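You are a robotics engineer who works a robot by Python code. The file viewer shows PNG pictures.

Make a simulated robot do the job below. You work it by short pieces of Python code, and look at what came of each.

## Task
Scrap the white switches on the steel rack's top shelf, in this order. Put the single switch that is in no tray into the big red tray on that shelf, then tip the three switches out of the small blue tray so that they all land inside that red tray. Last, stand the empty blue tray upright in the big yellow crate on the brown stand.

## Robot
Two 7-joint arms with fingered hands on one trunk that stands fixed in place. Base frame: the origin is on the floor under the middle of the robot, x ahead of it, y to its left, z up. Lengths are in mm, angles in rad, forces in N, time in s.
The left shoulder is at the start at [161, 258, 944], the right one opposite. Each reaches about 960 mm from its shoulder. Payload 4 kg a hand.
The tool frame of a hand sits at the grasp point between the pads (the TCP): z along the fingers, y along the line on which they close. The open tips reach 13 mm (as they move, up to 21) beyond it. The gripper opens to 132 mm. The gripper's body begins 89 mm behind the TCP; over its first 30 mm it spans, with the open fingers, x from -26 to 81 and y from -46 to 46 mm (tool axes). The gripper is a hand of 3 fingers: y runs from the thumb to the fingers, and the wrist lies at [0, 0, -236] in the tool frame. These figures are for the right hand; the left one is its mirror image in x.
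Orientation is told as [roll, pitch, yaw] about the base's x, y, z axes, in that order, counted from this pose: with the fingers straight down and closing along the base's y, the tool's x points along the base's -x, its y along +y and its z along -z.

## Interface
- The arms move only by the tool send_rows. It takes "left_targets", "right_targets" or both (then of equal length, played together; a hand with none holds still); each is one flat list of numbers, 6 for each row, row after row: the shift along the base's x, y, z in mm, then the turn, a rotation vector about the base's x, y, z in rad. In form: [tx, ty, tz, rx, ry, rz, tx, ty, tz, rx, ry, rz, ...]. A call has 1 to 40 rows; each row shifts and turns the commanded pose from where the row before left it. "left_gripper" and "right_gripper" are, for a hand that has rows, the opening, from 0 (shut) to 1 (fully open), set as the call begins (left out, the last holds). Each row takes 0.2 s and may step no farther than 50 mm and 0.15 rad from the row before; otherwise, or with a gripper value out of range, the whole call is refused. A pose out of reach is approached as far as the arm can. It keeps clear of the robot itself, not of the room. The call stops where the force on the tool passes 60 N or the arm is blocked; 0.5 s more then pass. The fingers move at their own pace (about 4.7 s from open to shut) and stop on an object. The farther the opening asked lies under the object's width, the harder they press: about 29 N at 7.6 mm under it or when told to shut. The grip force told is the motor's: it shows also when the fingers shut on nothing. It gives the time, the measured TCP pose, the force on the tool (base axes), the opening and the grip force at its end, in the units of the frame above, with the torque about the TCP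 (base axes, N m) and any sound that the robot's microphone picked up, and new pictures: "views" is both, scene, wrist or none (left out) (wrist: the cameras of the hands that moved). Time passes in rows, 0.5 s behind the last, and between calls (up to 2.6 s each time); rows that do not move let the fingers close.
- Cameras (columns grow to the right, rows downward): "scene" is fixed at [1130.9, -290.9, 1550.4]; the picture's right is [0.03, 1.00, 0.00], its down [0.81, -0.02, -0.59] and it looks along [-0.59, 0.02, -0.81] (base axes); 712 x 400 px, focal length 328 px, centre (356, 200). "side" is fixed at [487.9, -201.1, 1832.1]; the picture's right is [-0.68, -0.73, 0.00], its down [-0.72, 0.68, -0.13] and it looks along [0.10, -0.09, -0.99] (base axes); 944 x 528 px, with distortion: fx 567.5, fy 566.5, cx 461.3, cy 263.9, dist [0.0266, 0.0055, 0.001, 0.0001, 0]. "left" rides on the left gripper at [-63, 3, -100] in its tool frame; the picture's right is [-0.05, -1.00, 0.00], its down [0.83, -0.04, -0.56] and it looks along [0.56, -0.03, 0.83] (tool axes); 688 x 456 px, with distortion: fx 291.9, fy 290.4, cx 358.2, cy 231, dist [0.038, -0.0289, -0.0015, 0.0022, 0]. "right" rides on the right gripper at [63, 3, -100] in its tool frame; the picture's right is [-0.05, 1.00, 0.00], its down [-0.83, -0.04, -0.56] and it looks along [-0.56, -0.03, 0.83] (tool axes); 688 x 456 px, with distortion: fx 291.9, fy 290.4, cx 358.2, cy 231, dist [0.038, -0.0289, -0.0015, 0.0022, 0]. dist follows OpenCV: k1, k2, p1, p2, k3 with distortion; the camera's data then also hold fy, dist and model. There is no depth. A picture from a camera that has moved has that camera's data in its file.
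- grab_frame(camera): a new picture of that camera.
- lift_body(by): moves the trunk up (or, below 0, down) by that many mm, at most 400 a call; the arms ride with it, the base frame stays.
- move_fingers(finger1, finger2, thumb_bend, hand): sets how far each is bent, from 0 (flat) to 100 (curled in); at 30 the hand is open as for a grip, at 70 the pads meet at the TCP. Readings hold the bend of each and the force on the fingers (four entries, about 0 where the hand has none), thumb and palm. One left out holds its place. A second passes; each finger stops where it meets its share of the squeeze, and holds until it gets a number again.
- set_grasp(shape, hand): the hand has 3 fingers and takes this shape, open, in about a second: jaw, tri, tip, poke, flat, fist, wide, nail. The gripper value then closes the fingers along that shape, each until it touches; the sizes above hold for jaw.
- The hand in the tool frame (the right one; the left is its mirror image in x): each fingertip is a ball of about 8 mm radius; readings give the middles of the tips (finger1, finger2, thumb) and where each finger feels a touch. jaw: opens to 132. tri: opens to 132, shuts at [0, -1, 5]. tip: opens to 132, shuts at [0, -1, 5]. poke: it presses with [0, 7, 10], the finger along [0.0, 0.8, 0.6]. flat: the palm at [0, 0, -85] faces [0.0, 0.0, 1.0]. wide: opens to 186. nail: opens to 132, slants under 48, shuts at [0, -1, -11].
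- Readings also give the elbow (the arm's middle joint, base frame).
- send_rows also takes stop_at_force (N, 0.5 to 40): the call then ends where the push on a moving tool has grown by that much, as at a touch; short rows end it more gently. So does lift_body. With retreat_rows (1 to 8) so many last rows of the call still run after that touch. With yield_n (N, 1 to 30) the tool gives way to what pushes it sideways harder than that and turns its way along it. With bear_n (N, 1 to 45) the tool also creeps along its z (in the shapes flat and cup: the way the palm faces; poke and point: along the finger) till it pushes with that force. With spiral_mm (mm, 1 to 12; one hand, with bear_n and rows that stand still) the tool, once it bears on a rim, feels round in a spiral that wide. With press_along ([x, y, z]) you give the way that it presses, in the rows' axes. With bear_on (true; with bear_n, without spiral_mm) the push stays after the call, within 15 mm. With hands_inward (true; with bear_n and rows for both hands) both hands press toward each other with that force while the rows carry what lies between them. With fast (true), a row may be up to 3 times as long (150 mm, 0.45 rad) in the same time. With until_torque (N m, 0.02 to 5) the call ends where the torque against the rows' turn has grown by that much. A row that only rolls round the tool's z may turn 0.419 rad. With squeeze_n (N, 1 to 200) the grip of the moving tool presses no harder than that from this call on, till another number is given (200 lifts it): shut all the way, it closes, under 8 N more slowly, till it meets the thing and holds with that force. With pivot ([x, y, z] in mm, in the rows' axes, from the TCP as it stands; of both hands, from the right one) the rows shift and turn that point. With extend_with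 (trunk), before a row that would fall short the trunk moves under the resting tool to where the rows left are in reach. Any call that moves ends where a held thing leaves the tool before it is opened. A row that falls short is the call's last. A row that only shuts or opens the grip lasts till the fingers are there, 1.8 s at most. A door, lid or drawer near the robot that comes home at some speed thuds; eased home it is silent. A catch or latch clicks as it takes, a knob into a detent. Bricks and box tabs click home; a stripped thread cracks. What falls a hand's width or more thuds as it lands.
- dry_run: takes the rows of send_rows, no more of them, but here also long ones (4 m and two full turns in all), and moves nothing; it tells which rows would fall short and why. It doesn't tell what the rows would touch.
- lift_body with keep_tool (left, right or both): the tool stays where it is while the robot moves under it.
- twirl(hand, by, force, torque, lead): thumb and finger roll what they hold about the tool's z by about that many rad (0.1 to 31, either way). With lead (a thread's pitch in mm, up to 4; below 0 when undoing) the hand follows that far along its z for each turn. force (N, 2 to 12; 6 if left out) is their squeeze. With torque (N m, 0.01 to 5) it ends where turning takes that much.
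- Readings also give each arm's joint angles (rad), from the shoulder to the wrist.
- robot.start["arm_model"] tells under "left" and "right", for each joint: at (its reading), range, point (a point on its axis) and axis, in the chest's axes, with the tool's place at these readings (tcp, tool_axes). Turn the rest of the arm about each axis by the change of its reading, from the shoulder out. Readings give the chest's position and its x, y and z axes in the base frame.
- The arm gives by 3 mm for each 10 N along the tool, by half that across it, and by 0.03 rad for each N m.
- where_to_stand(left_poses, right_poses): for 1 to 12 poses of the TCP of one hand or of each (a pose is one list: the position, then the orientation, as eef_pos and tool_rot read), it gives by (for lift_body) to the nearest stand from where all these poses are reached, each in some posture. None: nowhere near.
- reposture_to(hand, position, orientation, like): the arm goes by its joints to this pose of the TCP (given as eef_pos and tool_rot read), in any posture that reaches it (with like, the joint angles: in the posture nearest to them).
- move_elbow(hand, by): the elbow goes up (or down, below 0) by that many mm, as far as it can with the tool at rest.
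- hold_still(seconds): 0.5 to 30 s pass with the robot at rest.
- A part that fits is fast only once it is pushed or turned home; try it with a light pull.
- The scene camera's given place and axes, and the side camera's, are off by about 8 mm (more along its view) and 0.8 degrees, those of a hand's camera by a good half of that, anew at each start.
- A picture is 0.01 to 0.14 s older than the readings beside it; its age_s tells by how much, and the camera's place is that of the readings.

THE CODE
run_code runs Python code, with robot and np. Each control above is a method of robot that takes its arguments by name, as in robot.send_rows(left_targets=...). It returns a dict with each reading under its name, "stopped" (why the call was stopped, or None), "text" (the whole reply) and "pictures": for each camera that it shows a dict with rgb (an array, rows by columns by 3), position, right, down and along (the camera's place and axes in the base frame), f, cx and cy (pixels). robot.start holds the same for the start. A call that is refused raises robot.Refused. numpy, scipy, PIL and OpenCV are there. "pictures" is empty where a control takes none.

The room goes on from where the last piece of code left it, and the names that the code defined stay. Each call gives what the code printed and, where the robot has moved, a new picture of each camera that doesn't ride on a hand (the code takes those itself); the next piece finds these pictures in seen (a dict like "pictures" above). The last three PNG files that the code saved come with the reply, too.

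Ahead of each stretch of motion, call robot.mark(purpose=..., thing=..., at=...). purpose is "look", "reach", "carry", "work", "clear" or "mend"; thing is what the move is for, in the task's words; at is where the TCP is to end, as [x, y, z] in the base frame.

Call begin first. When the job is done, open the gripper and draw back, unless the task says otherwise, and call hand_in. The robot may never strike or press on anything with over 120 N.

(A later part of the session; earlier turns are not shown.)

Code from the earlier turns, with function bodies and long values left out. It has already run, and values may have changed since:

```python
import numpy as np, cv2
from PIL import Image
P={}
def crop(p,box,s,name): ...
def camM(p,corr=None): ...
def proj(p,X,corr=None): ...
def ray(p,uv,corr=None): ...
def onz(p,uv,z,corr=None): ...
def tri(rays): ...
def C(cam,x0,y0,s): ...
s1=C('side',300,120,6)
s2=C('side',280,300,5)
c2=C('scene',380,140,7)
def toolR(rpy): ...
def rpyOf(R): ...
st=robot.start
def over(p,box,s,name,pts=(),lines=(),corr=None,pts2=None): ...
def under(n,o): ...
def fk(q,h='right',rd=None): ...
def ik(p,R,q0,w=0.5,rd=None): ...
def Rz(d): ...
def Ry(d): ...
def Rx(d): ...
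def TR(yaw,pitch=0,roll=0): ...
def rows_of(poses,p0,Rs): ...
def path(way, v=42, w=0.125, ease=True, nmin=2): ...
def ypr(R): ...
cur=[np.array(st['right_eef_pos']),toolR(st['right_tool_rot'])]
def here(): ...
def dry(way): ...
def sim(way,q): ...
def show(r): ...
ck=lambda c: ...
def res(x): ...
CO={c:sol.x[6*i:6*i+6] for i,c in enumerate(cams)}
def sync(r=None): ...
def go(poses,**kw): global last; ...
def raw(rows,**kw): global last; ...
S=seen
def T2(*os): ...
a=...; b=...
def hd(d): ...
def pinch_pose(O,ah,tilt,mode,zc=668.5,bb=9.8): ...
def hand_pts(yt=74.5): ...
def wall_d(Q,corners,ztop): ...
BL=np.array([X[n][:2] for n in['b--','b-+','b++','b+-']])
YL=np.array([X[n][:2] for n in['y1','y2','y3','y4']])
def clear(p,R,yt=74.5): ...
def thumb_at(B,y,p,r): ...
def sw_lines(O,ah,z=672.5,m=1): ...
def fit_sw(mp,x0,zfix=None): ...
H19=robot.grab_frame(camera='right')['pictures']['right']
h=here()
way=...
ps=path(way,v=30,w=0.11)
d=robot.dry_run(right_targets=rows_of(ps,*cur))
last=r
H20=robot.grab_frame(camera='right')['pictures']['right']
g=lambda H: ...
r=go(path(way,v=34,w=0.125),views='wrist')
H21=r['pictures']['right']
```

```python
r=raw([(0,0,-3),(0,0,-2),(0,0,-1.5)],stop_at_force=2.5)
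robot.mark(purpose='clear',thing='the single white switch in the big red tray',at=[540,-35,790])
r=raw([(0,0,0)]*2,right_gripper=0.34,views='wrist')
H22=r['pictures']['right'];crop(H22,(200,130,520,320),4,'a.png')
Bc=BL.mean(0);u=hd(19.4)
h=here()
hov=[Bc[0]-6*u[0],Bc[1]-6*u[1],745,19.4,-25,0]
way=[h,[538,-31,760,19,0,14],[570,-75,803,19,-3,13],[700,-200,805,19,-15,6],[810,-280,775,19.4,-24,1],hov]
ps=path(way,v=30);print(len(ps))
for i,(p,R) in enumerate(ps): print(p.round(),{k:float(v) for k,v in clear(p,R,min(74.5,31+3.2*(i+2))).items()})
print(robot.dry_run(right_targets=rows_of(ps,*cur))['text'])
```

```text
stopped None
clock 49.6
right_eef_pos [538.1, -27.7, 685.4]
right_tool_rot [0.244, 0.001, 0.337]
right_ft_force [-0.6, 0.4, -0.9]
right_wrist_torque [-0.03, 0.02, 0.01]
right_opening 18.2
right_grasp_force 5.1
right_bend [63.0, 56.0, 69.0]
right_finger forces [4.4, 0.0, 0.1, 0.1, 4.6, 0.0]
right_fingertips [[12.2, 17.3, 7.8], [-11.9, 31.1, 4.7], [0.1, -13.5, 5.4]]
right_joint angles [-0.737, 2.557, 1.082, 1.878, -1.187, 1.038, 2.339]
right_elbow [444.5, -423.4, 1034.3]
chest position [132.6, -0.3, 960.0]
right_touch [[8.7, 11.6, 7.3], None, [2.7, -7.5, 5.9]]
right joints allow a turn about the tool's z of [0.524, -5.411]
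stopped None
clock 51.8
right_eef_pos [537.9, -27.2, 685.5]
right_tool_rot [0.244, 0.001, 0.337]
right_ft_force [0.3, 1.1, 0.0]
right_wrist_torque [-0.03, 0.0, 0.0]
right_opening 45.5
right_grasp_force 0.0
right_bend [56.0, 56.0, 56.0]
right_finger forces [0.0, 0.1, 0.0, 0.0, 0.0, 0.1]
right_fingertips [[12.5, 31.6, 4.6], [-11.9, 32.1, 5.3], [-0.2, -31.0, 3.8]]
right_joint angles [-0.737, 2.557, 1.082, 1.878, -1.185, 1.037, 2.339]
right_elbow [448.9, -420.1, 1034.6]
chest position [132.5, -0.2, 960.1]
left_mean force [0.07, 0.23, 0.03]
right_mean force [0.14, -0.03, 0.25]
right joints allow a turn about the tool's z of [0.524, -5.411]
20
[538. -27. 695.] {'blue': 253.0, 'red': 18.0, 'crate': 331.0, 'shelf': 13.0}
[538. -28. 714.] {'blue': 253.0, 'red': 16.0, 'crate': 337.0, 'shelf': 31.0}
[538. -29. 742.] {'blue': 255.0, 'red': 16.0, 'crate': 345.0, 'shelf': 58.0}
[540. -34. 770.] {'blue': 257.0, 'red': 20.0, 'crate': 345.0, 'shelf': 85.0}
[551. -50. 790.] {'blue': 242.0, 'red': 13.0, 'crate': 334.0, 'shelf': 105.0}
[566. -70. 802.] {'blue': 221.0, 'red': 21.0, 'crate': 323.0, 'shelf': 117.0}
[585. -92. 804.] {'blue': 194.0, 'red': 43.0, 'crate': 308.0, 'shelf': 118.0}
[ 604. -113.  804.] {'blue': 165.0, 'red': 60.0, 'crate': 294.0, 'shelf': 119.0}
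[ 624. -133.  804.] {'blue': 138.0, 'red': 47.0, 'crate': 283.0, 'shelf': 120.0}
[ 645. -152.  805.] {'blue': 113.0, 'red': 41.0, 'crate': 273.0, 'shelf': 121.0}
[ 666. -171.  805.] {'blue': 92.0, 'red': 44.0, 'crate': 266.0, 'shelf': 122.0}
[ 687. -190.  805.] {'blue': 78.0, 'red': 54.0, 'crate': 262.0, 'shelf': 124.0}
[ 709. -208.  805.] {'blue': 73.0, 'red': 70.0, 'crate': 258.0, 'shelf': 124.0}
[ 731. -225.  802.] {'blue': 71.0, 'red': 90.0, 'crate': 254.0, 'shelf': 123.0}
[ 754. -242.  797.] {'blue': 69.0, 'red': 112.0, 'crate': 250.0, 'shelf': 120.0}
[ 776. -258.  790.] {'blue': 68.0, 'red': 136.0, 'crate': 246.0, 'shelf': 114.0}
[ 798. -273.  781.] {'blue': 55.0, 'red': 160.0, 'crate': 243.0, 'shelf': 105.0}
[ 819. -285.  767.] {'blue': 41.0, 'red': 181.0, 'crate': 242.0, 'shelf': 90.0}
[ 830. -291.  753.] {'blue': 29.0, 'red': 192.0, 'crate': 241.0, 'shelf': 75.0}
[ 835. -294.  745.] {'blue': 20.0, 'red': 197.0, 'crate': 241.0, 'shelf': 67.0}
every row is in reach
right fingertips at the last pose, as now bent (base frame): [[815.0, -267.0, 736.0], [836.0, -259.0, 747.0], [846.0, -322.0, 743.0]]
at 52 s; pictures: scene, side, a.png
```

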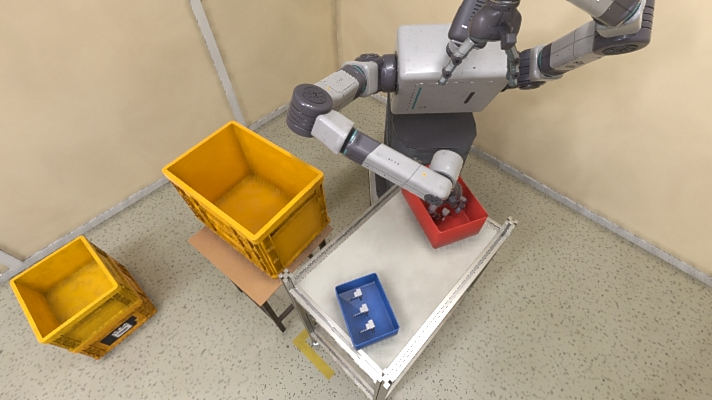

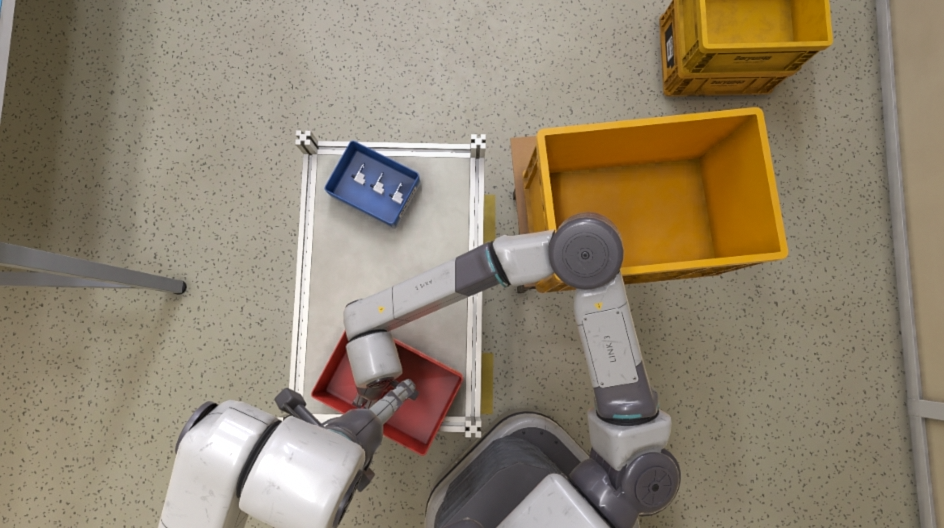

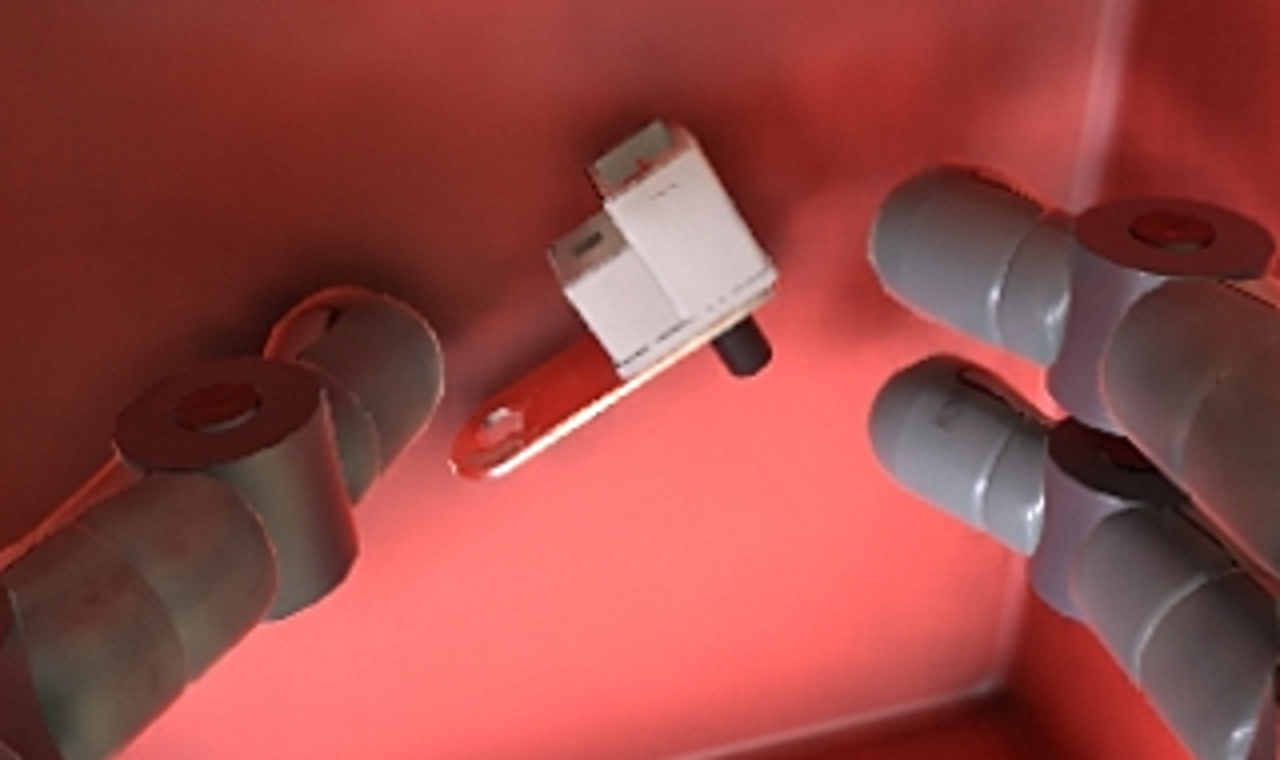

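```python
way=[here(),[538,-31,768,19,0,14],[570,-72,808,19,-3,13],[700,-200,805,19,-15,6],[810,-280,775,19.4,-24,1],hov]
robot.mark(purpose='reach',thing='the small blue tray',at=[839,-292,703])
r=go(path(way,v=32),right_gripper=1.0,squeeze_n=18,views='both')
H23=r['pictures']['right'];P['h23']=H23;CO['h23']=CO['right'];crop(H23,(0,0,688,456),2,'a.png')
```

```text
stopped None
clock 56.8
right_eef_pos [833.9, -294.8, 746.4]
right_tool_rot [-0.003, -0.436, 0.344]
right_ft_force [-0.2, 0.2, 0.0]
right_wrist_torque [-0.01, -0.04, 0.0]
right_opening 131.2
right_grasp_force 0.0
right_bend [30.0, 30.0, 30.0]
right_finger forces [0.0, 0.1, 0.1, 0.0, 0.1, 0.0]
right_fingertips [[11.9, 73.5, 5.0], [-11.8, 74.3, 5.5], [0.1, -76.6, 4.1]]
right_joint angles [-0.744, 2.306, 1.082, 1.278, -1.302, 0.983, 1.599]
right_elbow [403.3, -490.9, 1014.9]
chest position [132.0, -1.6, 959.7]
right joints allow a turn about the tool's z of [1.396, -4.538]
at 57 s; pictures: scene, side, a.png
```

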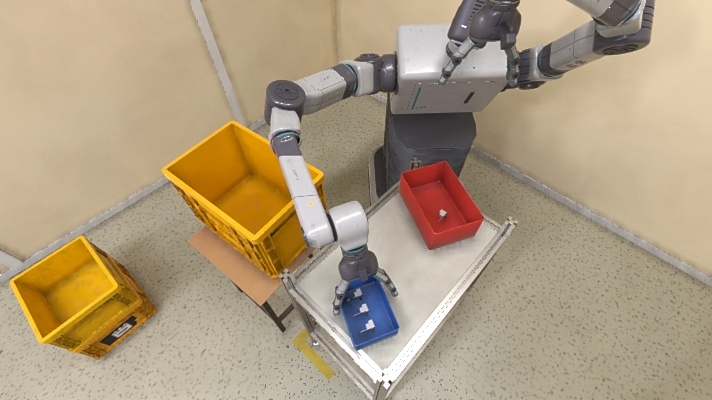

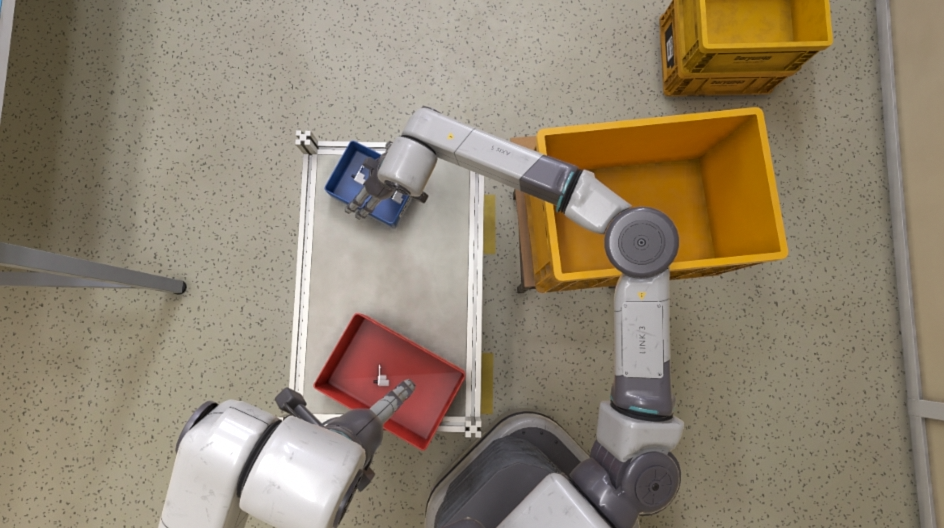

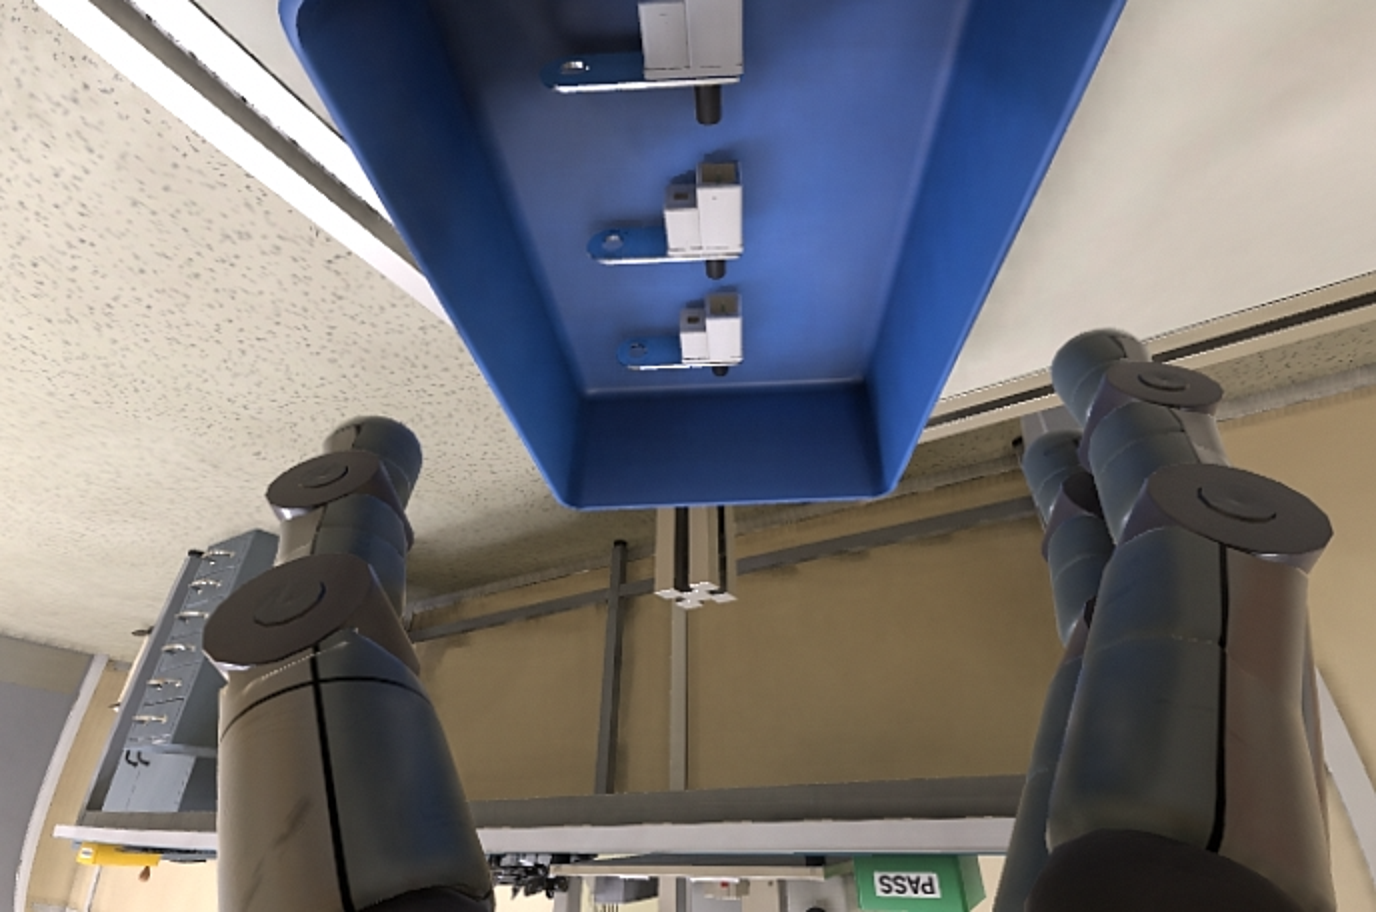

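```python
S=last['pictures'];crop(S['side'],(280,300,500,470),5,'a.png');crop(S['scene'],(380,140,540,270),7,'b.png')
im=H23['rgb'].astype(int);blue=(im[...,2]>im[...,0]+25)
L=[];Rr=[]
for v in range(20,240,12):
    xs=np.where(blue[v,130:580])[0]+130
    L.append((xs.min(),v+.5));Rr.append((xs[xs<(575 if v<160 else 500)].max()+1,v+.5))
for z in (709,711,713):
    A=np.array([onz(H23,q,z,CO['right']) for q in L]);Bq=np.array([onz(H23,q,z,CO['right']) for q in Rr])
    M=np.array([hd(19.7),hd(109.7)])
    a=(A-cur[0])@M.T;b=(Bq-cur[0])@M.T
    far=(onz(H23,(365,252.5),z,CO['right'])-cur[0])@M.T
    print(z,np.polyfit(a[:,0],a[:,1],1),np.polyfit(b[:,0],b[:,1],1),far)
print(a[:,1],b[:,1])
print(T2(C('h23',0,0,2)(568,509),s1(315,123)),T2(C('h23',0,0,2)(890,497),s1(150,412)))
```

```text
Traceback (most recent call last):
  File "code45", line 1, in <module>
    S=last['pictures'];crop(S['side'],(280,300,500,470),5,'a.png');crop(S['scene'],(380,140,540,270),7,'b.png')
                            ~^^^^^^^^
KeyError: 'side'
at 57 s; pictures: none, as the robot has not moved
```

```python
S={c:robot.grab_frame(camera=c)['pictures'][c] for c in('side','scene')};crop(S['side'],(280,300,500,470),5,'a.png');crop(S['scene'],(380,140,540,270),7,'b.png')
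im=H23['rgb'].astype(int);blue=(im[...,2]>im[...,0]+25)
L=[];Rr=[]
for v in range(20,240,12):
    xs=np.where(blue[v,130:580])[0]+130
    L.append((xs.min(),v+.5));Rr.append((xs[xs<(575 if v<160 else 500)].max()+1,v+.5))
for z in (709,711,713):
    A=np.array([onz(H23,q,z,CO['right']) for q in L]);Bq=np.array([onz(H23,q,z,CO['right']) for q in Rr])
    M=np.array([hd(19.7),hd(109.7)])
    a=(A-cur[0])@M.T;b=(Bq-cur[0])@M.T
    far=(onz(H23,(365,252.5),z,CO['right'])-cur[0])@M.T
    print(z,np.polyfit(a[:,0],a[:,1],1),np.polyfit(b[:,0],b[:,1],1),far)
print(a[:,1],b[:,1])
print(T2(C('h23',0,0,2)(568,509),s1(315,123)),T2(C('h23',0,0,2)(890,497),s1(150,412)))
```

```text
709 [ -0.01  -63.736] [-0.003 61.206] [98.881 -0.219]
711 [ -0.01 -62.47] [-0.003 60.021] [94.935 -0.187]
713 [ -0.01  -61.204] [-0.003 58.836] [90.989 -0.154]
[-60.522 -60.49  -60.78  -60.787 -60.809 -60.844 -60.893 -60.954 -61.028 -60.72  -60.802 -61.327 -61.001 -61.119 -61.25  -61.395 -61.556 -61.735 -61.935] [58.983 59.139 59.001 58.863 59.065 58.937 58.807 59.05  58.923 58.789 58.644 58.934 58.781 58.611 58.941 58.751 58.533 58.904 58.649]
[ 932.764 -320.948  715.57 ] [ 895.832 -212.294  714.573]
at 57 s; pictures: a.png, b.png
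```

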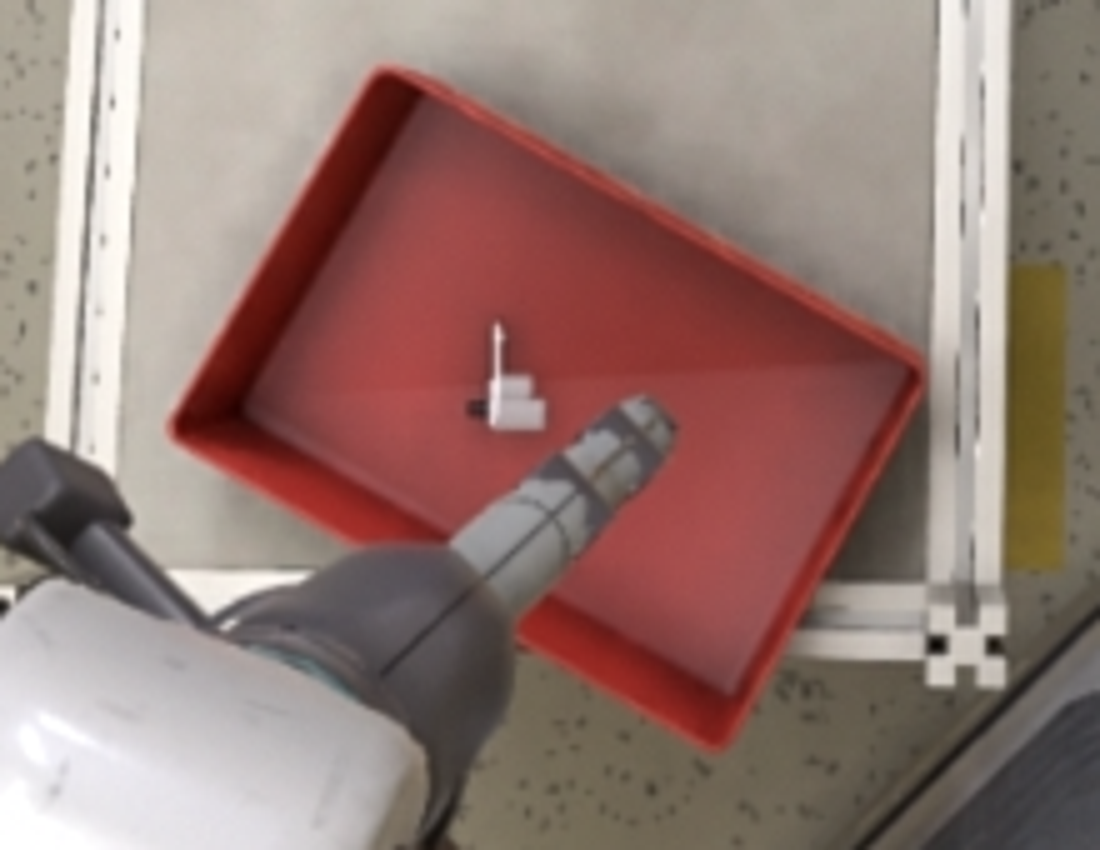

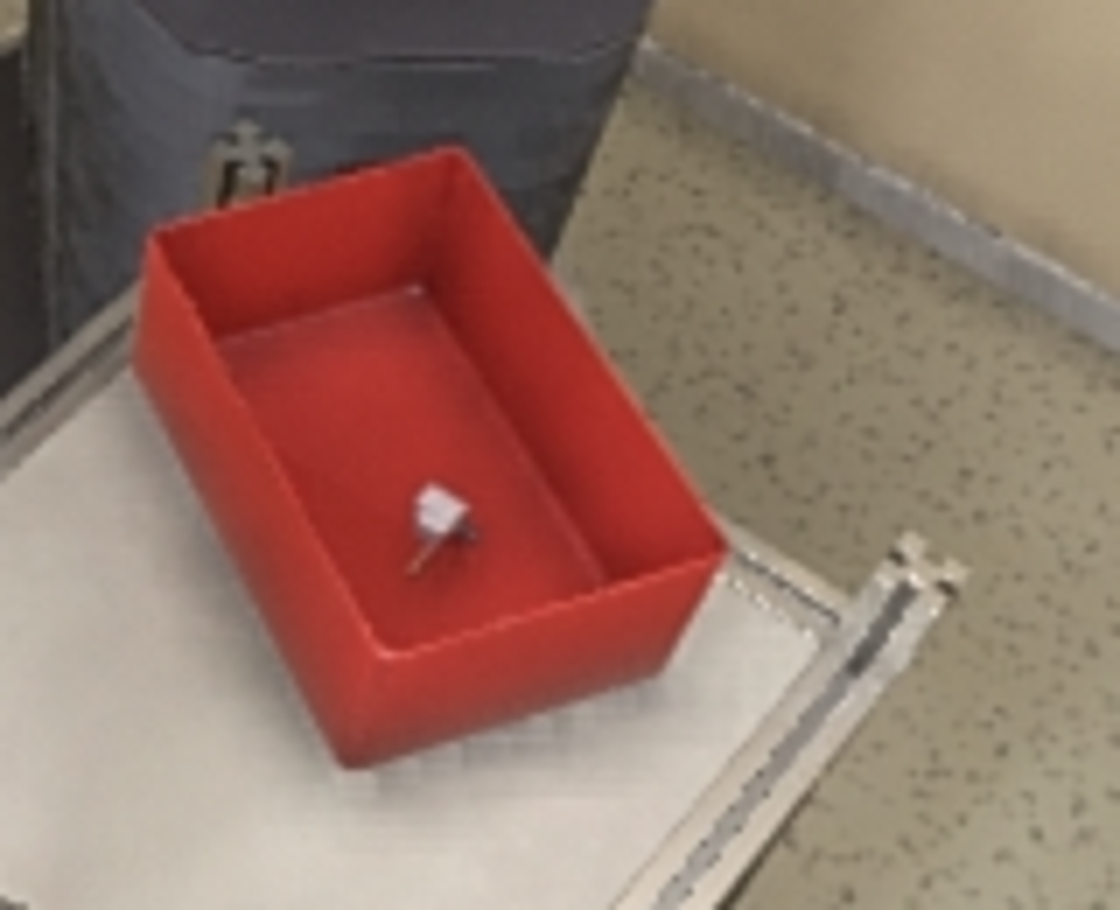

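```python
RD=np.array([T2(a,b)[:2] for a,b in [(s2(926,366),c2(149,238)),(s2(720,755),c2(457,143)),(s2(168,432),c2(729,550)),(s2(381,62),c2(383,662))]]);print(RD,RD.mean(0))
Rt=cur[1];pt=cur[0];ys=[]
for uv,t in [((373/2,459/2),[0,-74.8,3.8]),((1101/2,372/2),[12,74,5])]:
    o,v=ray(H23,uv,CO['right']);o=Rt.T@(o-pt);v=Rt.T@v;q=o+v*(t[2]-o[2])/v[2];print(q);ys.append(q[1])
dv=-1.2-np.clip(np.mean(ys),-1,1)*0.7;print(dv)
r=robot.set_grasp(shape='jaw',hand='right');print(r['right_fingertips'],r['right_opening'])
D=7.5*hd(19.7)+dv*hd(109.7)
r=raw([(D[0]*.4,D[1]*.4,-5,0,0,-0.003),(D[0]*.4,D[1]*.4,-8,0,0,-0.003),(D[0]*.2,D[1]*.2,-8),(0,0,-8),(0,0,-7),(0,0,-6)],stop_at_force=4,views='wrist')
H24=r['pictures']['right'];P['h24']=H24;CO['h24']=CO['right'];crop(H24,(0,0,688,456),2,'a.png')
crop(robot.grab_frame(camera='scene')['pictures']['scene'],(310,250,420,360),9,'b.png')
```

```text
[[ 434.26  -166.226]
 [ 384.966  -17.396]
 [ 610.495   53.888]
 [ 658.59   -94.666]] [522.078 -56.1  ]
[ -1.093 -75.191   3.8  ]
[11.161 73.86   5.   ]
-0.7342393939958398
[[11.9, 73.5, 5.0], [-11.8, 74.3, 5.5], [0.1, -76.6, 4.1]] 131.2
stopped None
clock 59.9
right_eef_pos [840.7, -292.1, 704.1]
right_tool_rot [-0.002, -0.441, 0.335]
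right_ft_force [0.9, 0.1, 0.2]
right_wrist_torque [0.0, -0.03, 0.0]
right_opening 131.2
right_grasp_force 0.0
right_bend [30.0, 30.0, 30.0]
right_finger forces [0.1, 0.0, 0.1, 0.0, 0.1, 0.0]
right_fingertips [[11.9, 73.5, 5.0], [-11.8, 74.3, 5.5], [0.1, -76.6, 4.1]]
right_joint angles [-0.827, 2.33, 1.086, 1.246, -1.326, 0.908, 1.609]
right_elbow [408.7, -484.2, 994.7]
chest position [131.9, -1.6, 960.2]
right joints allow a turn about the tool's z of [1.396, -4.538]
at 60 s; pictures: scene, side, a.png, b.png
```

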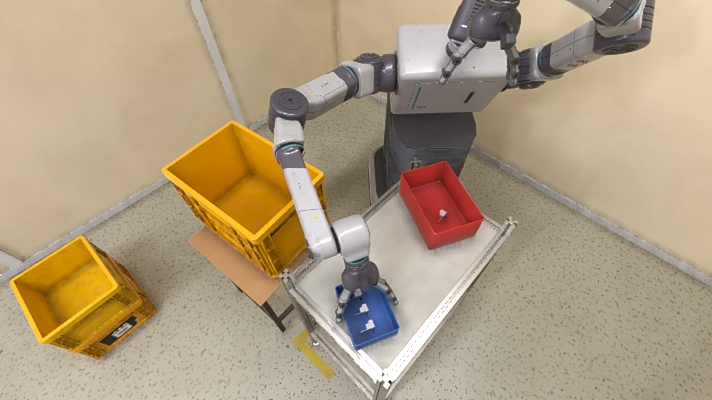

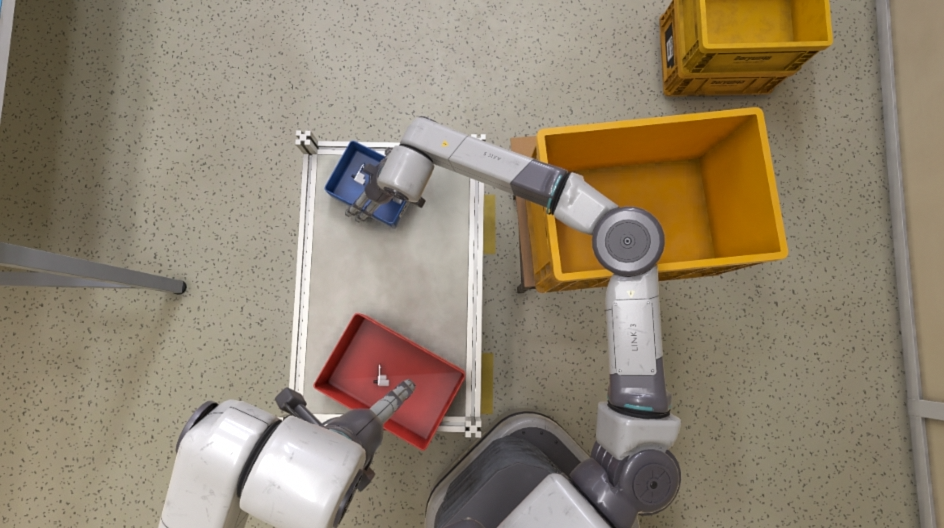

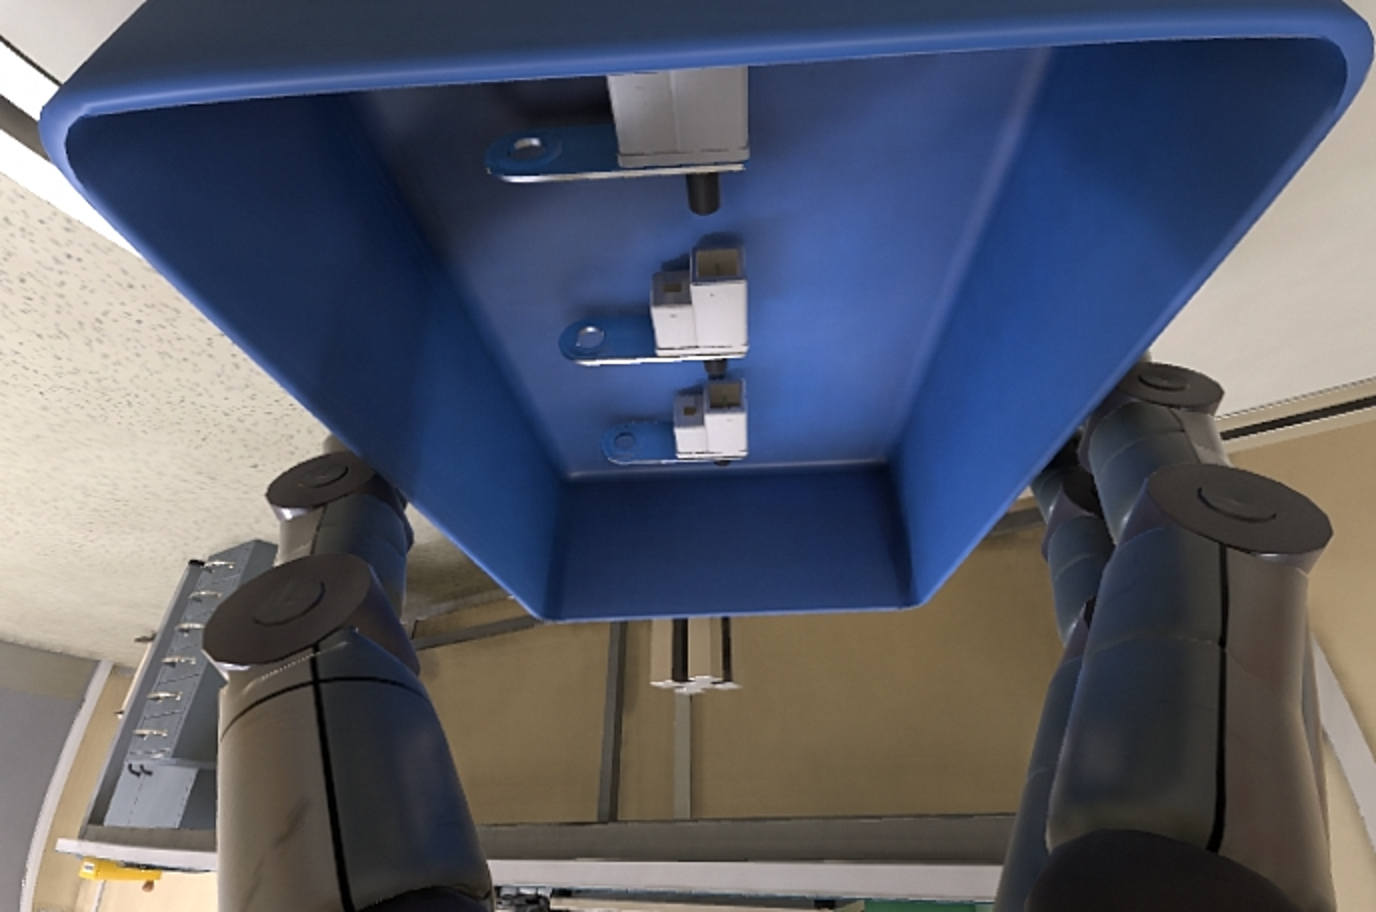

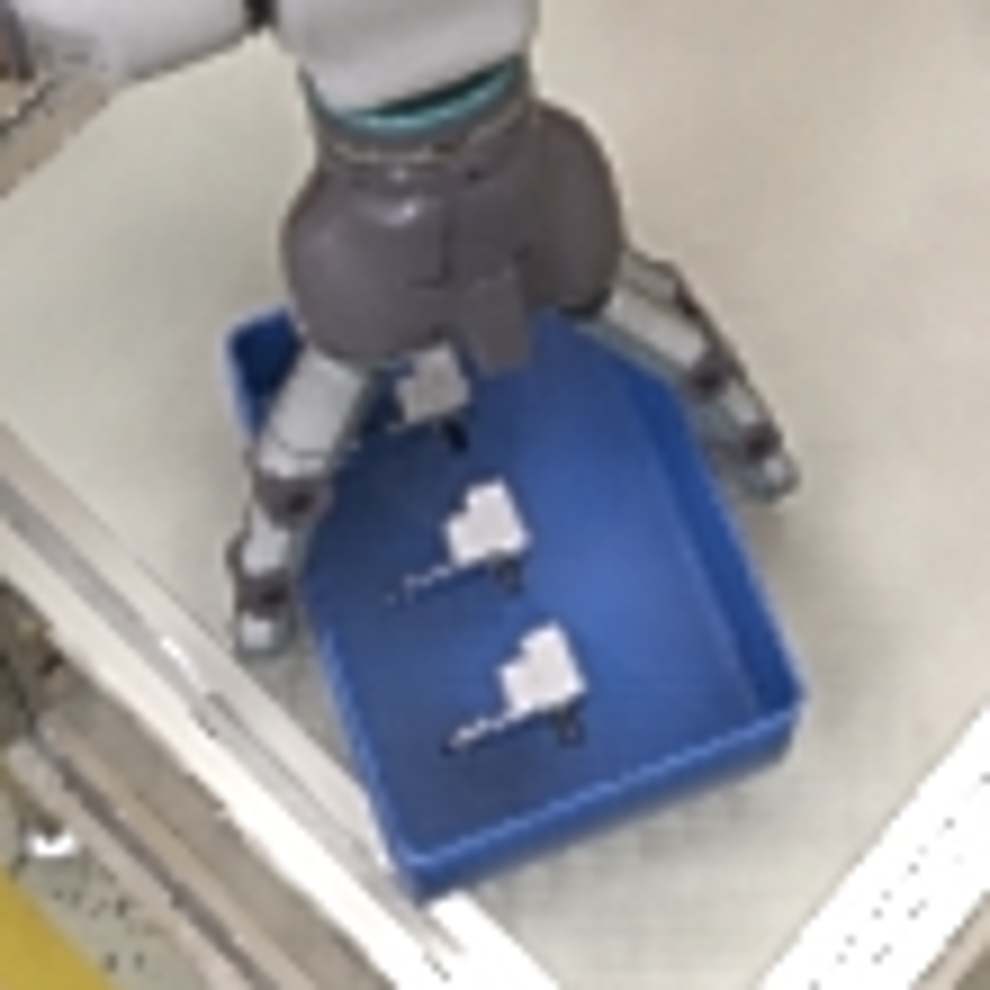

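```python
k=C('h24',0,0,2);k3=C('h23',0,0,2)
print(T2(k(545,623),k3(568,509)),T2(k(918,607),k3(890,497)))
for z in (711,713,715):
    print(z,[((onz(H24,k(*q)[1],z,CO['right'])-cur[0])@np.array([hd(19.2),hd(109.2)]).T).round(1) for q in [(200,313),(400,492),(1250,230),(1050,465),(730,617),(700,62)]])
r=raw([(0,0,0)]*3,right_gripper=0.75,squeeze_n=18,views='wrist')
H25=r['pictures']['right'];P['h25']=H25;CO['h25']=CO['right'];crop(H25,(0,0,688,456),2,'a.png')
```

```text
[ 930.837 -320.7    716.599] [ 895.639 -212.628  714.783]
711 [array([-48.5, -63.7]), array([  0.2, -63.1]), array([-53. ,  62.1]), array([-0.3, 62.9]), array([96.1, -0.2]), array([-73.9,   1.4])]
713 [array([-50.4, -61.3]), array([ -3.4, -60.8]), array([-54.7,  60. ]), array([-3.9, 60.8]), array([89.1, -0.1]), array([-74.8,   1.4])]
715 [array([-52.2, -58.9]), array([ -7. , -58.4]), array([-56.4,  57.9]), array([-7.5, 58.6]), array([82.,  0.]), array([-75.8,   1.5])]
stopped None
clock 61.2
right_eef_pos [842.5, -291.8, 703.5]
right_tool_rot [-0.008, -0.442, 0.336]
right_ft_force [-0.2, -1.0, 0.9]
right_wrist_torque [-0.04, -0.01, 0.02]
right_opening 118.2
right_grasp_force 17.7
right_bend [35.0, 35.0, 34.0]
right_finger forces [10.2, 8.4, 0.0, 0.1, 18.7, 0.0]
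right_fingertips [[12.2, 66.0, 6.6], [-12.5, 66.8, 5.7], [-0.8, -66.3, 4.5]]
right_joint angles [-0.826, 2.332, 1.084, 1.248, -1.328, 0.909, 1.611]
right_elbow [409.9, -484.6, 996.5]
chest position [131.8, -1.6, 960.2]
left_mean force [0.32, -0.05, 0.1]
right_mean force [0.01, -0.24, 0.47]
right_touch [[12.4, 59.6, 6.5], [-12.1, 60.0, 2.9], [-0.2, -60.2, 0.0]]
right joints allow a turn about the tool's z of [1.396, -4.538]
at 61 s; pictures: scene, side, a.png
```

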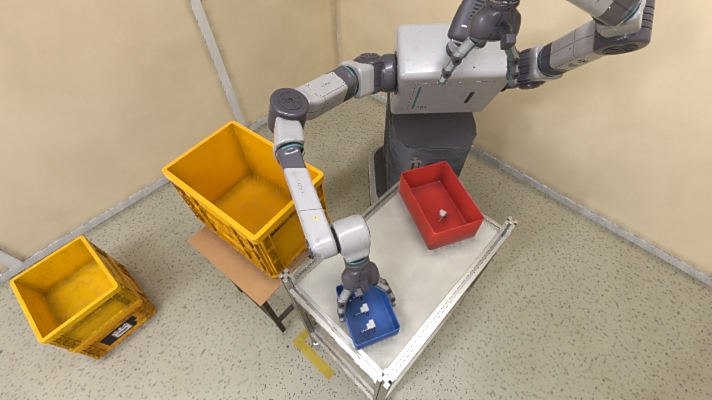

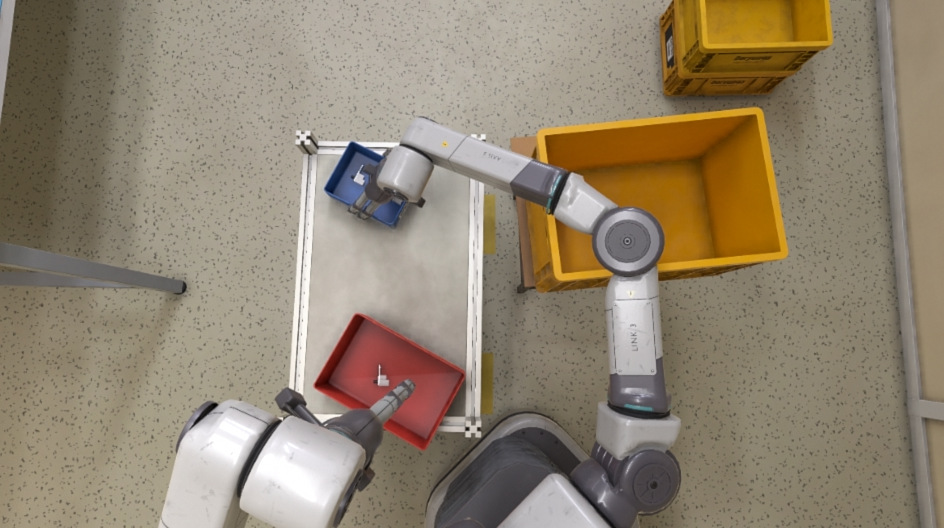

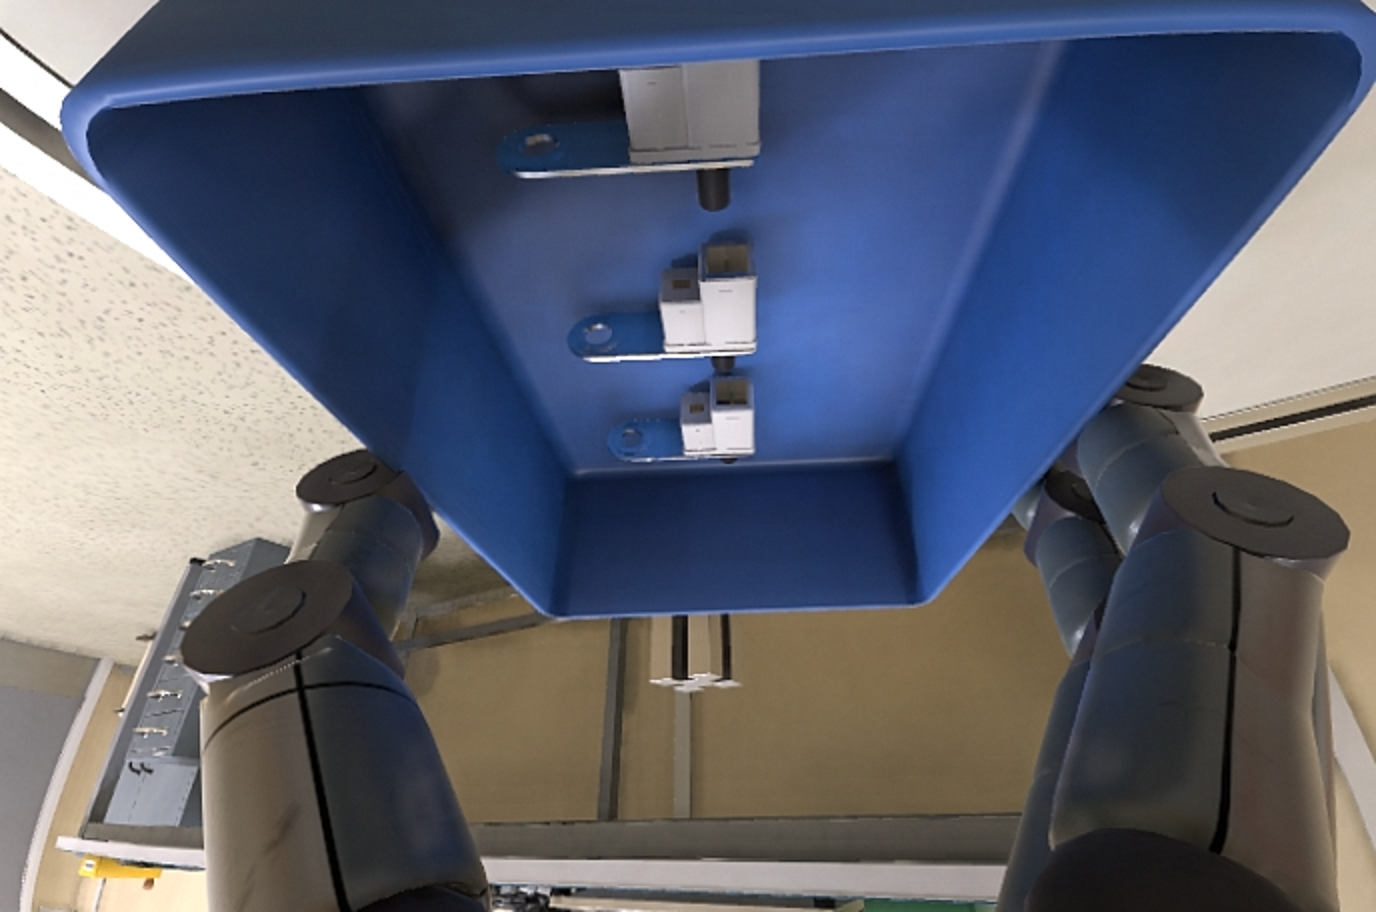

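```python
Rg0=cur[1].copy();yaw0,pit0,rol0=ypr(Rg0);print(yaw0,pit0,rol0)
U=Rg0.T@np.array([hd(yaw0),hd(yaw0+90),[0,0,1]]).T   # tray axes in tool frame
TP=np.array([[a,b,c] for a in np.linspace(-77,84,12) for b in np.linspace(-60,60,9) for c in (-44,-17,10.5)])@U.T
LIP=U@np.array([82,0,10.5])
def arm_pts(q,rd=None):
    _,_,p,ax=fk(q,rd=rd or last);out=[]
    for s in np.linspace(0,1,8): out.append(np.r_[p[4]+s*(p[5]-p[4])-ax[5]*(10+55*s),42])
    for s in np.linspace(0,1,4): out.append(np.r_[p[3]+s*(p[4]-p[3]),62-12*s])
    for s in np.linspace(0,1,6): out.append(np.r_[p[1]+s*(p[3]-p[1]),55])
    out.append(np.r_[p[5],50]);return np.array(out)
A=arm_pts(last['right_joint angles'])
for c,nm in (('side','a.png'),('scene','b.png')):
    p=seen[c];im=p['rgb'].copy()
    for s in A:
        uv=proj(p,s[:3],CO[c])[0];cv2.circle(im,(int(uv[0]),int(uv[1])),int(s[3]*p['f']/np.dot(s[:3]-p['position'],p['along'])),(0,255,0),1)
    Image.fromarray(im).save(nm)
HL=hand_pts();LH=np.c_[(HL[:,:3]*[-1,1,1])@toolR(st['left_tool_rot']).T+np.array(st['left_eef_pos']),HL[:,3]]
def report(ps,q=None,tray=True):
    q=np.array(last['right_joint angles'] if q is None else q);Hh=hand_pts(66.5);Hh[Hh[:,3]>50,3]=48
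    for i,(p,R) in enumerate(ps):
        q,e=ik(p,R,q,rd=last);Q=np.r_[np.c_[Hh[:,:3]@R.T+p,Hh[:,3]],arm_pts(q)];Tq=TP@R.T+p
        dl=(np.linalg.norm(Q[:,None,:3]-LH[None,:,:3],axis=2)-Q[:,None,3]-LH[None,:,3]).min()
        lip=p+R@LIP;T=np.degrees(np.arccos((R@U)[2,2]));luv=np.array([hd(17.7),hd(107.7)])[:,:2]@(lip[:2]-RD.mean(0))
        print(i+1,p.round(),'T%3.0f'%T,'lip',luv.round(),round(lip[2]),'| tray red %d crate %d | arm red %d crate %d shelf %d left %d'%(wall_d(Tq,RD,759).min(),wall_d(Tq,YL,777).min(),(wall_d(Q,RD,759)-Q[:,3]).min(),(wall_d(Q,YL,777)-Q[:,3]).min(),(Q[:,2]-Q[:,3]).min()-660,dl),q.round(2),round(e))
    return q
def by_lip(luv,z,yaw,T):
    R=TR(yaw,pit0+T,0);return list(np.r_[RD.mean(0),z]+luv[0]*hd(17.7)+luv[1]*hd(107.7)-R@LIP)+[yaw,pit0+T,0]
h=here()
way=[h,[h[0]-3,h[1],750,yaw0,pit0,0],[770,-250,830,16,pit0,0],[640,-140,850,2,pit0+8,0],by_lip((40,-60),805,-38,48),by_lip((5,-5),785,-54,76),by_lip((0,10),780,-58,105),by_lip((0,14),786,-58,128)]
ps=path(way,v=32,w=0.1);print(len(ps));report(ps)
print(robot.dry_run(right_targets=rows_of(ps[:40],*cur))['text'])
```

```text
19.251381916395665 -25.32473454478237 -0.4583662361046606
38
1 [ 842. -292.  714.] T  0 lip [ 315. -320.] 724 | tray red 189 crate 252 | arm red 192 crate 153 shelf 35 left 297 [-0.83  2.34  1.09  1.22 -1.31  0.93  1.59] 0
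2 [ 841. -292.  735.] T  0 lip [ 314. -319.] 745 | tray red 188 crate 251 | arm red 191 crate 163 shelf 57 left 297 [-0.8   2.34  1.1   1.22 -1.3   0.96  1.59] 0
3 [ 835. -290.  765.] T  0 lip [ 309. -316.] 776 | tray red 184 crate 249 | arm red 187 crate 175 shelf 87 left 298 [-0.75  2.32  1.11  1.25 -1.3   1.01  1.6 ] 0
4 [ 820. -282.  791.] T  0 lip [ 297. -304.] 801 | tray red 169 crate 246 | arm red 173 crate 187 shelf 113 left 273 [-0.69  2.3   1.11  1.32 -1.31  1.05  1.66] 0
5 [ 800. -269.  812.] T  0 lip [ 282. -288.] 822 | tray red 149 crate 244 | arm red 157 crate 196 shelf 134 left 243 [-0.63  2.28  1.11  1.4  -1.34  1.09  1.75] 0
6 [ 777. -255.  827.] T  0 lip [ 264. -268.] 838 | tray red 128 crate 241 | arm red 138 crate 205 shelf 149 left 211 [-0.58  2.26  1.11  1.49 -1.36  1.12  1.84] 0
7 [ 752. -237.  835.] T  0 lip [ 246. -246.] 845 | tray red 105 crate 241 | arm red 116 crate 212 shelf 157 left 178 [-0.53  2.25  1.1   1.58 -1.39  1.14  1.96] 0
8 [ 729. -217.  839.] T  1 lip [ 230. -223.] 848 | tray red 81 crate 242 | arm red 95 crate 219 shelf 161 left 146 [-0.49  2.26  1.1   1.66 -1.41  1.17  2.08] 0
9 [ 705. -197.  843.] T  2 lip [ 213. -199.] 850 | tray red 60 crate 244 | arm red 79 crate 227 shelf 165 left 115 [-0.46  2.29  1.1   1.72 -1.41  1.21  2.19] 0
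10 [ 682. -176.  846.] T  4 lip [ 197. -176.] 851 | tray red 49 crate 246 | arm red 71 crate 234 shelf 168 left 86 [-0.44  2.32  1.11  1.76 -1.39  1.24  2.31] 0
11 [ 658. -155.  848.] T  6 lip [ 181. -154.] 850 | tray red 44 crate 250 | arm red 73 crate 240 shelf 171 left 59 [-0.42  2.37  1.11  1.8  -1.36  1.28  2.43] 0
12 [ 635. -136.  851.] T  9 lip [ 162. -134.] 848 | tray red 43 crate 257 | arm red 79 crate 247 shelf 174 left 37 [-0.4   2.42  1.12  1.81 -1.32  1.33  2.55] 0
13 [ 615. -123.  852.] T 12 lip [ 146. -121.] 845 | tray red 39 crate 267 | arm red 84 crate 252 shelf 176 left 28 [-0.4   2.46  1.13  1.81 -1.26  1.37  2.65] 0
14 [ 600. -112.  853.] T 16 lip [ 131. -112.] 841 | tray red 32 crate 279 | arm red 85 crate 254 shelf 178 left 25 [-0.4   2.5   1.13  1.8  -1.2   1.41  2.73] 0
15 [ 587. -104.  854.] T 20 lip [ 117. -105.] 837 | tray red 26 crate 290 | arm red 87 crate 255 shelf 180 left 27 [-0.4   2.52  1.13  1.78 -1.14  1.43  2.8 ] 0
16 [575. -97. 855.] T 23 lip [104. -99.] 832 | tray red 22 crate 296 | arm red 88 crate 254 shelf 181 left 31 [-0.41  2.53  1.13  1.77 -1.07  1.45  2.86] 0
17 [565. -90. 856.] T 27 lip [ 92. -93.] 828 | tray red 19 crate 299 | arm red 86 crate 253 shelf 182 left 36 [-0.43  2.54  1.13  1.75 -1.01  1.47  2.92] 0
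18 [556. -84. 857.] T 31 lip [ 80. -87.] 823 | tray red 16 crate 299 | arm red 84 crate 250 shelf 182 left 41 [-0.44  2.54  1.13  1.74 -0.96  1.48  2.97] 0
19 [547. -79. 857.] T 35 lip [ 68. -81.] 818 | tray red 13 crate 297 | arm red 85 crate 253 shelf 182 left 46 [-0.42  2.54  1.09  1.74 -0.87  1.45  3.  ] 0
20 [540. -73. 858.] T 40 lip [ 58. -74.] 813 | tray red 10 crate 295 | arm red 86 crate 261 shelf 181 left 52 [-0.37  2.56  1.    1.75 -0.75  1.4   3.  ] 0
21 [534. -68. 858.] T 44 lip [ 48. -67.] 809 | tray red 9 crate 294 | arm red 89 crate 266 shelf 181 left 58 [-0.33  2.56  0.93  1.76 -0.65  1.36  3.  ] 0
22 [528. -62. 859.] T 49 lip [ 39. -59.] 804 | tray red 20 crate 296 | arm red 93 crate 268 shelf 181 left 66 [-0.31  2.56  0.87  1.77 -0.56  1.33  3.  ] 0
23 [524. -56. 860.] T 53 lip [ 31. -50.] 800 | tray red 28 crate 300 | arm red 96 crate 268 shelf 181 left 74 [-0.31  2.55  0.83  1.78 -0.47  1.29  3.  ] 0
24 [519. -50. 860.] T 58 lip [ 24. -40.] 797 | tray red 37 crate 306 | arm red 94 crate 266 shelf 181 left 82 [-0.31  2.54  0.8   1.8  -0.39  1.25  3.  ] 0
25 [516. -44. 861.] T 62 lip [ 17. -29.] 793 | tray red 39 crate 313 | arm red 92 crate 262 shelf 181 left 91 [-0.32  2.51  0.78  1.83 -0.33  1.22  3.  ] 0
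26 [513. -39. 862.] T 67 lip [ 12. -19.] 790 | tray red 30 crate 321 | arm red 91 crate 254 shelf 181 left 102 [-0.35  2.47  0.78  1.85 -0.28  1.19  3.  ] 0
27 [511. -36. 862.] T 72 lip [  7. -10.] 787 | tray red 22 crate 329 | arm red 90 crate 242 shelf 181 left 116 [-0.39  2.43  0.79  1.87 -0.23  1.16  2.99] 0
28 [511. -35. 862.] T 78 lip [ 4. -3.] 784 | tray red 17 crate 336 | arm red 89 crate 221 shelf 181 left 134 [-0.43  2.39  0.8   1.88 -0.18  1.15  2.96] 0
29 [512. -37. 862.] T 83 lip [2. 2.] 782 | tray red 16 crate 340 | arm red 90 crate 198 shelf 181 left 138 [-0.49  2.35  0.81  1.88 -0.13  1.15  2.92] 0
30 [515. -41. 862.] T 89 lip [1. 5.] 780 | tray red 19 crate 344 | arm red 92 crate 176 shelf 181 left 144 [-0.54  2.32  0.82  1.88 -0.08  1.16  2.87] 0
31 [518. -46. 862.] T 94 lip [0. 7.] 779 | tray red 23 crate 345 | arm red 94 crate 154 shelf 180 left 152 [-0.6   2.29  0.83  1.88 -0.03  1.17  2.82] 0
32 [522. -52. 862.] T100 lip [0. 8.] 779 | tray red 28 crate 345 | arm red 96 crate 133 shelf 164 left 162 [-0.66  2.26  0.84  1.86  0.03  1.2   2.76] 0
33 [525. -57. 862.] T106 lip [-0. 10.] 780 | tray red 33 crate 342 | arm red 92 crate 114 shelf 141 left 174 [-0.72  2.25  0.86  1.85  0.09  1.24  2.71] 0
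34 [528. -62. 861.] T111 lip [-0. 12.] 781 | tray red 39 crate 337 | arm red 84 crate 97 shelf 119 left 188 [-0.78  2.24  0.87  1.83  0.15  1.28  2.65] 0
35 [532. -67. 860.] T117 lip [-0. 13.] 782 | tray red 42 crate 330 | arm red 75 crate 80 shelf 96 left 203 [-0.84  2.25  0.89  1.81  0.21  1.33  2.6 ] 0
36 [536. -73. 859.] T122 lip [-0. 14.] 784 | tray red 45 crate 320 | arm red 66 crate 65 shelf 73 left 219 [-0.9   2.25  0.9   1.79  0.27  1.38  2.56] 0
37 [539. -77. 858.] T126 lip [-0. 14.] 785 | tray red 48 crate 313 | arm red 60 crate 55 shelf 59 left 230 [-0.94  2.26  0.91  1.78  0.31  1.42  2.53] 0
38 [540. -79. 857.] T128 lip [ 0. 14.] 786 | tray red 50 crate 310 | arm red 58 crate 50 shelf 51 left 236 [-0.96  2.26  0.91  1.77  0.33  1.43  2.52] 0
every row is in reach
right fingertips at the last pose, as now bent (base frame): [[593.0, -41.0, 870.0], [591.0, -37.0, 847.0], [480.0, -110.0, 859.0]]
at 61 s; pictures: scene, side, a.png, b.png
```

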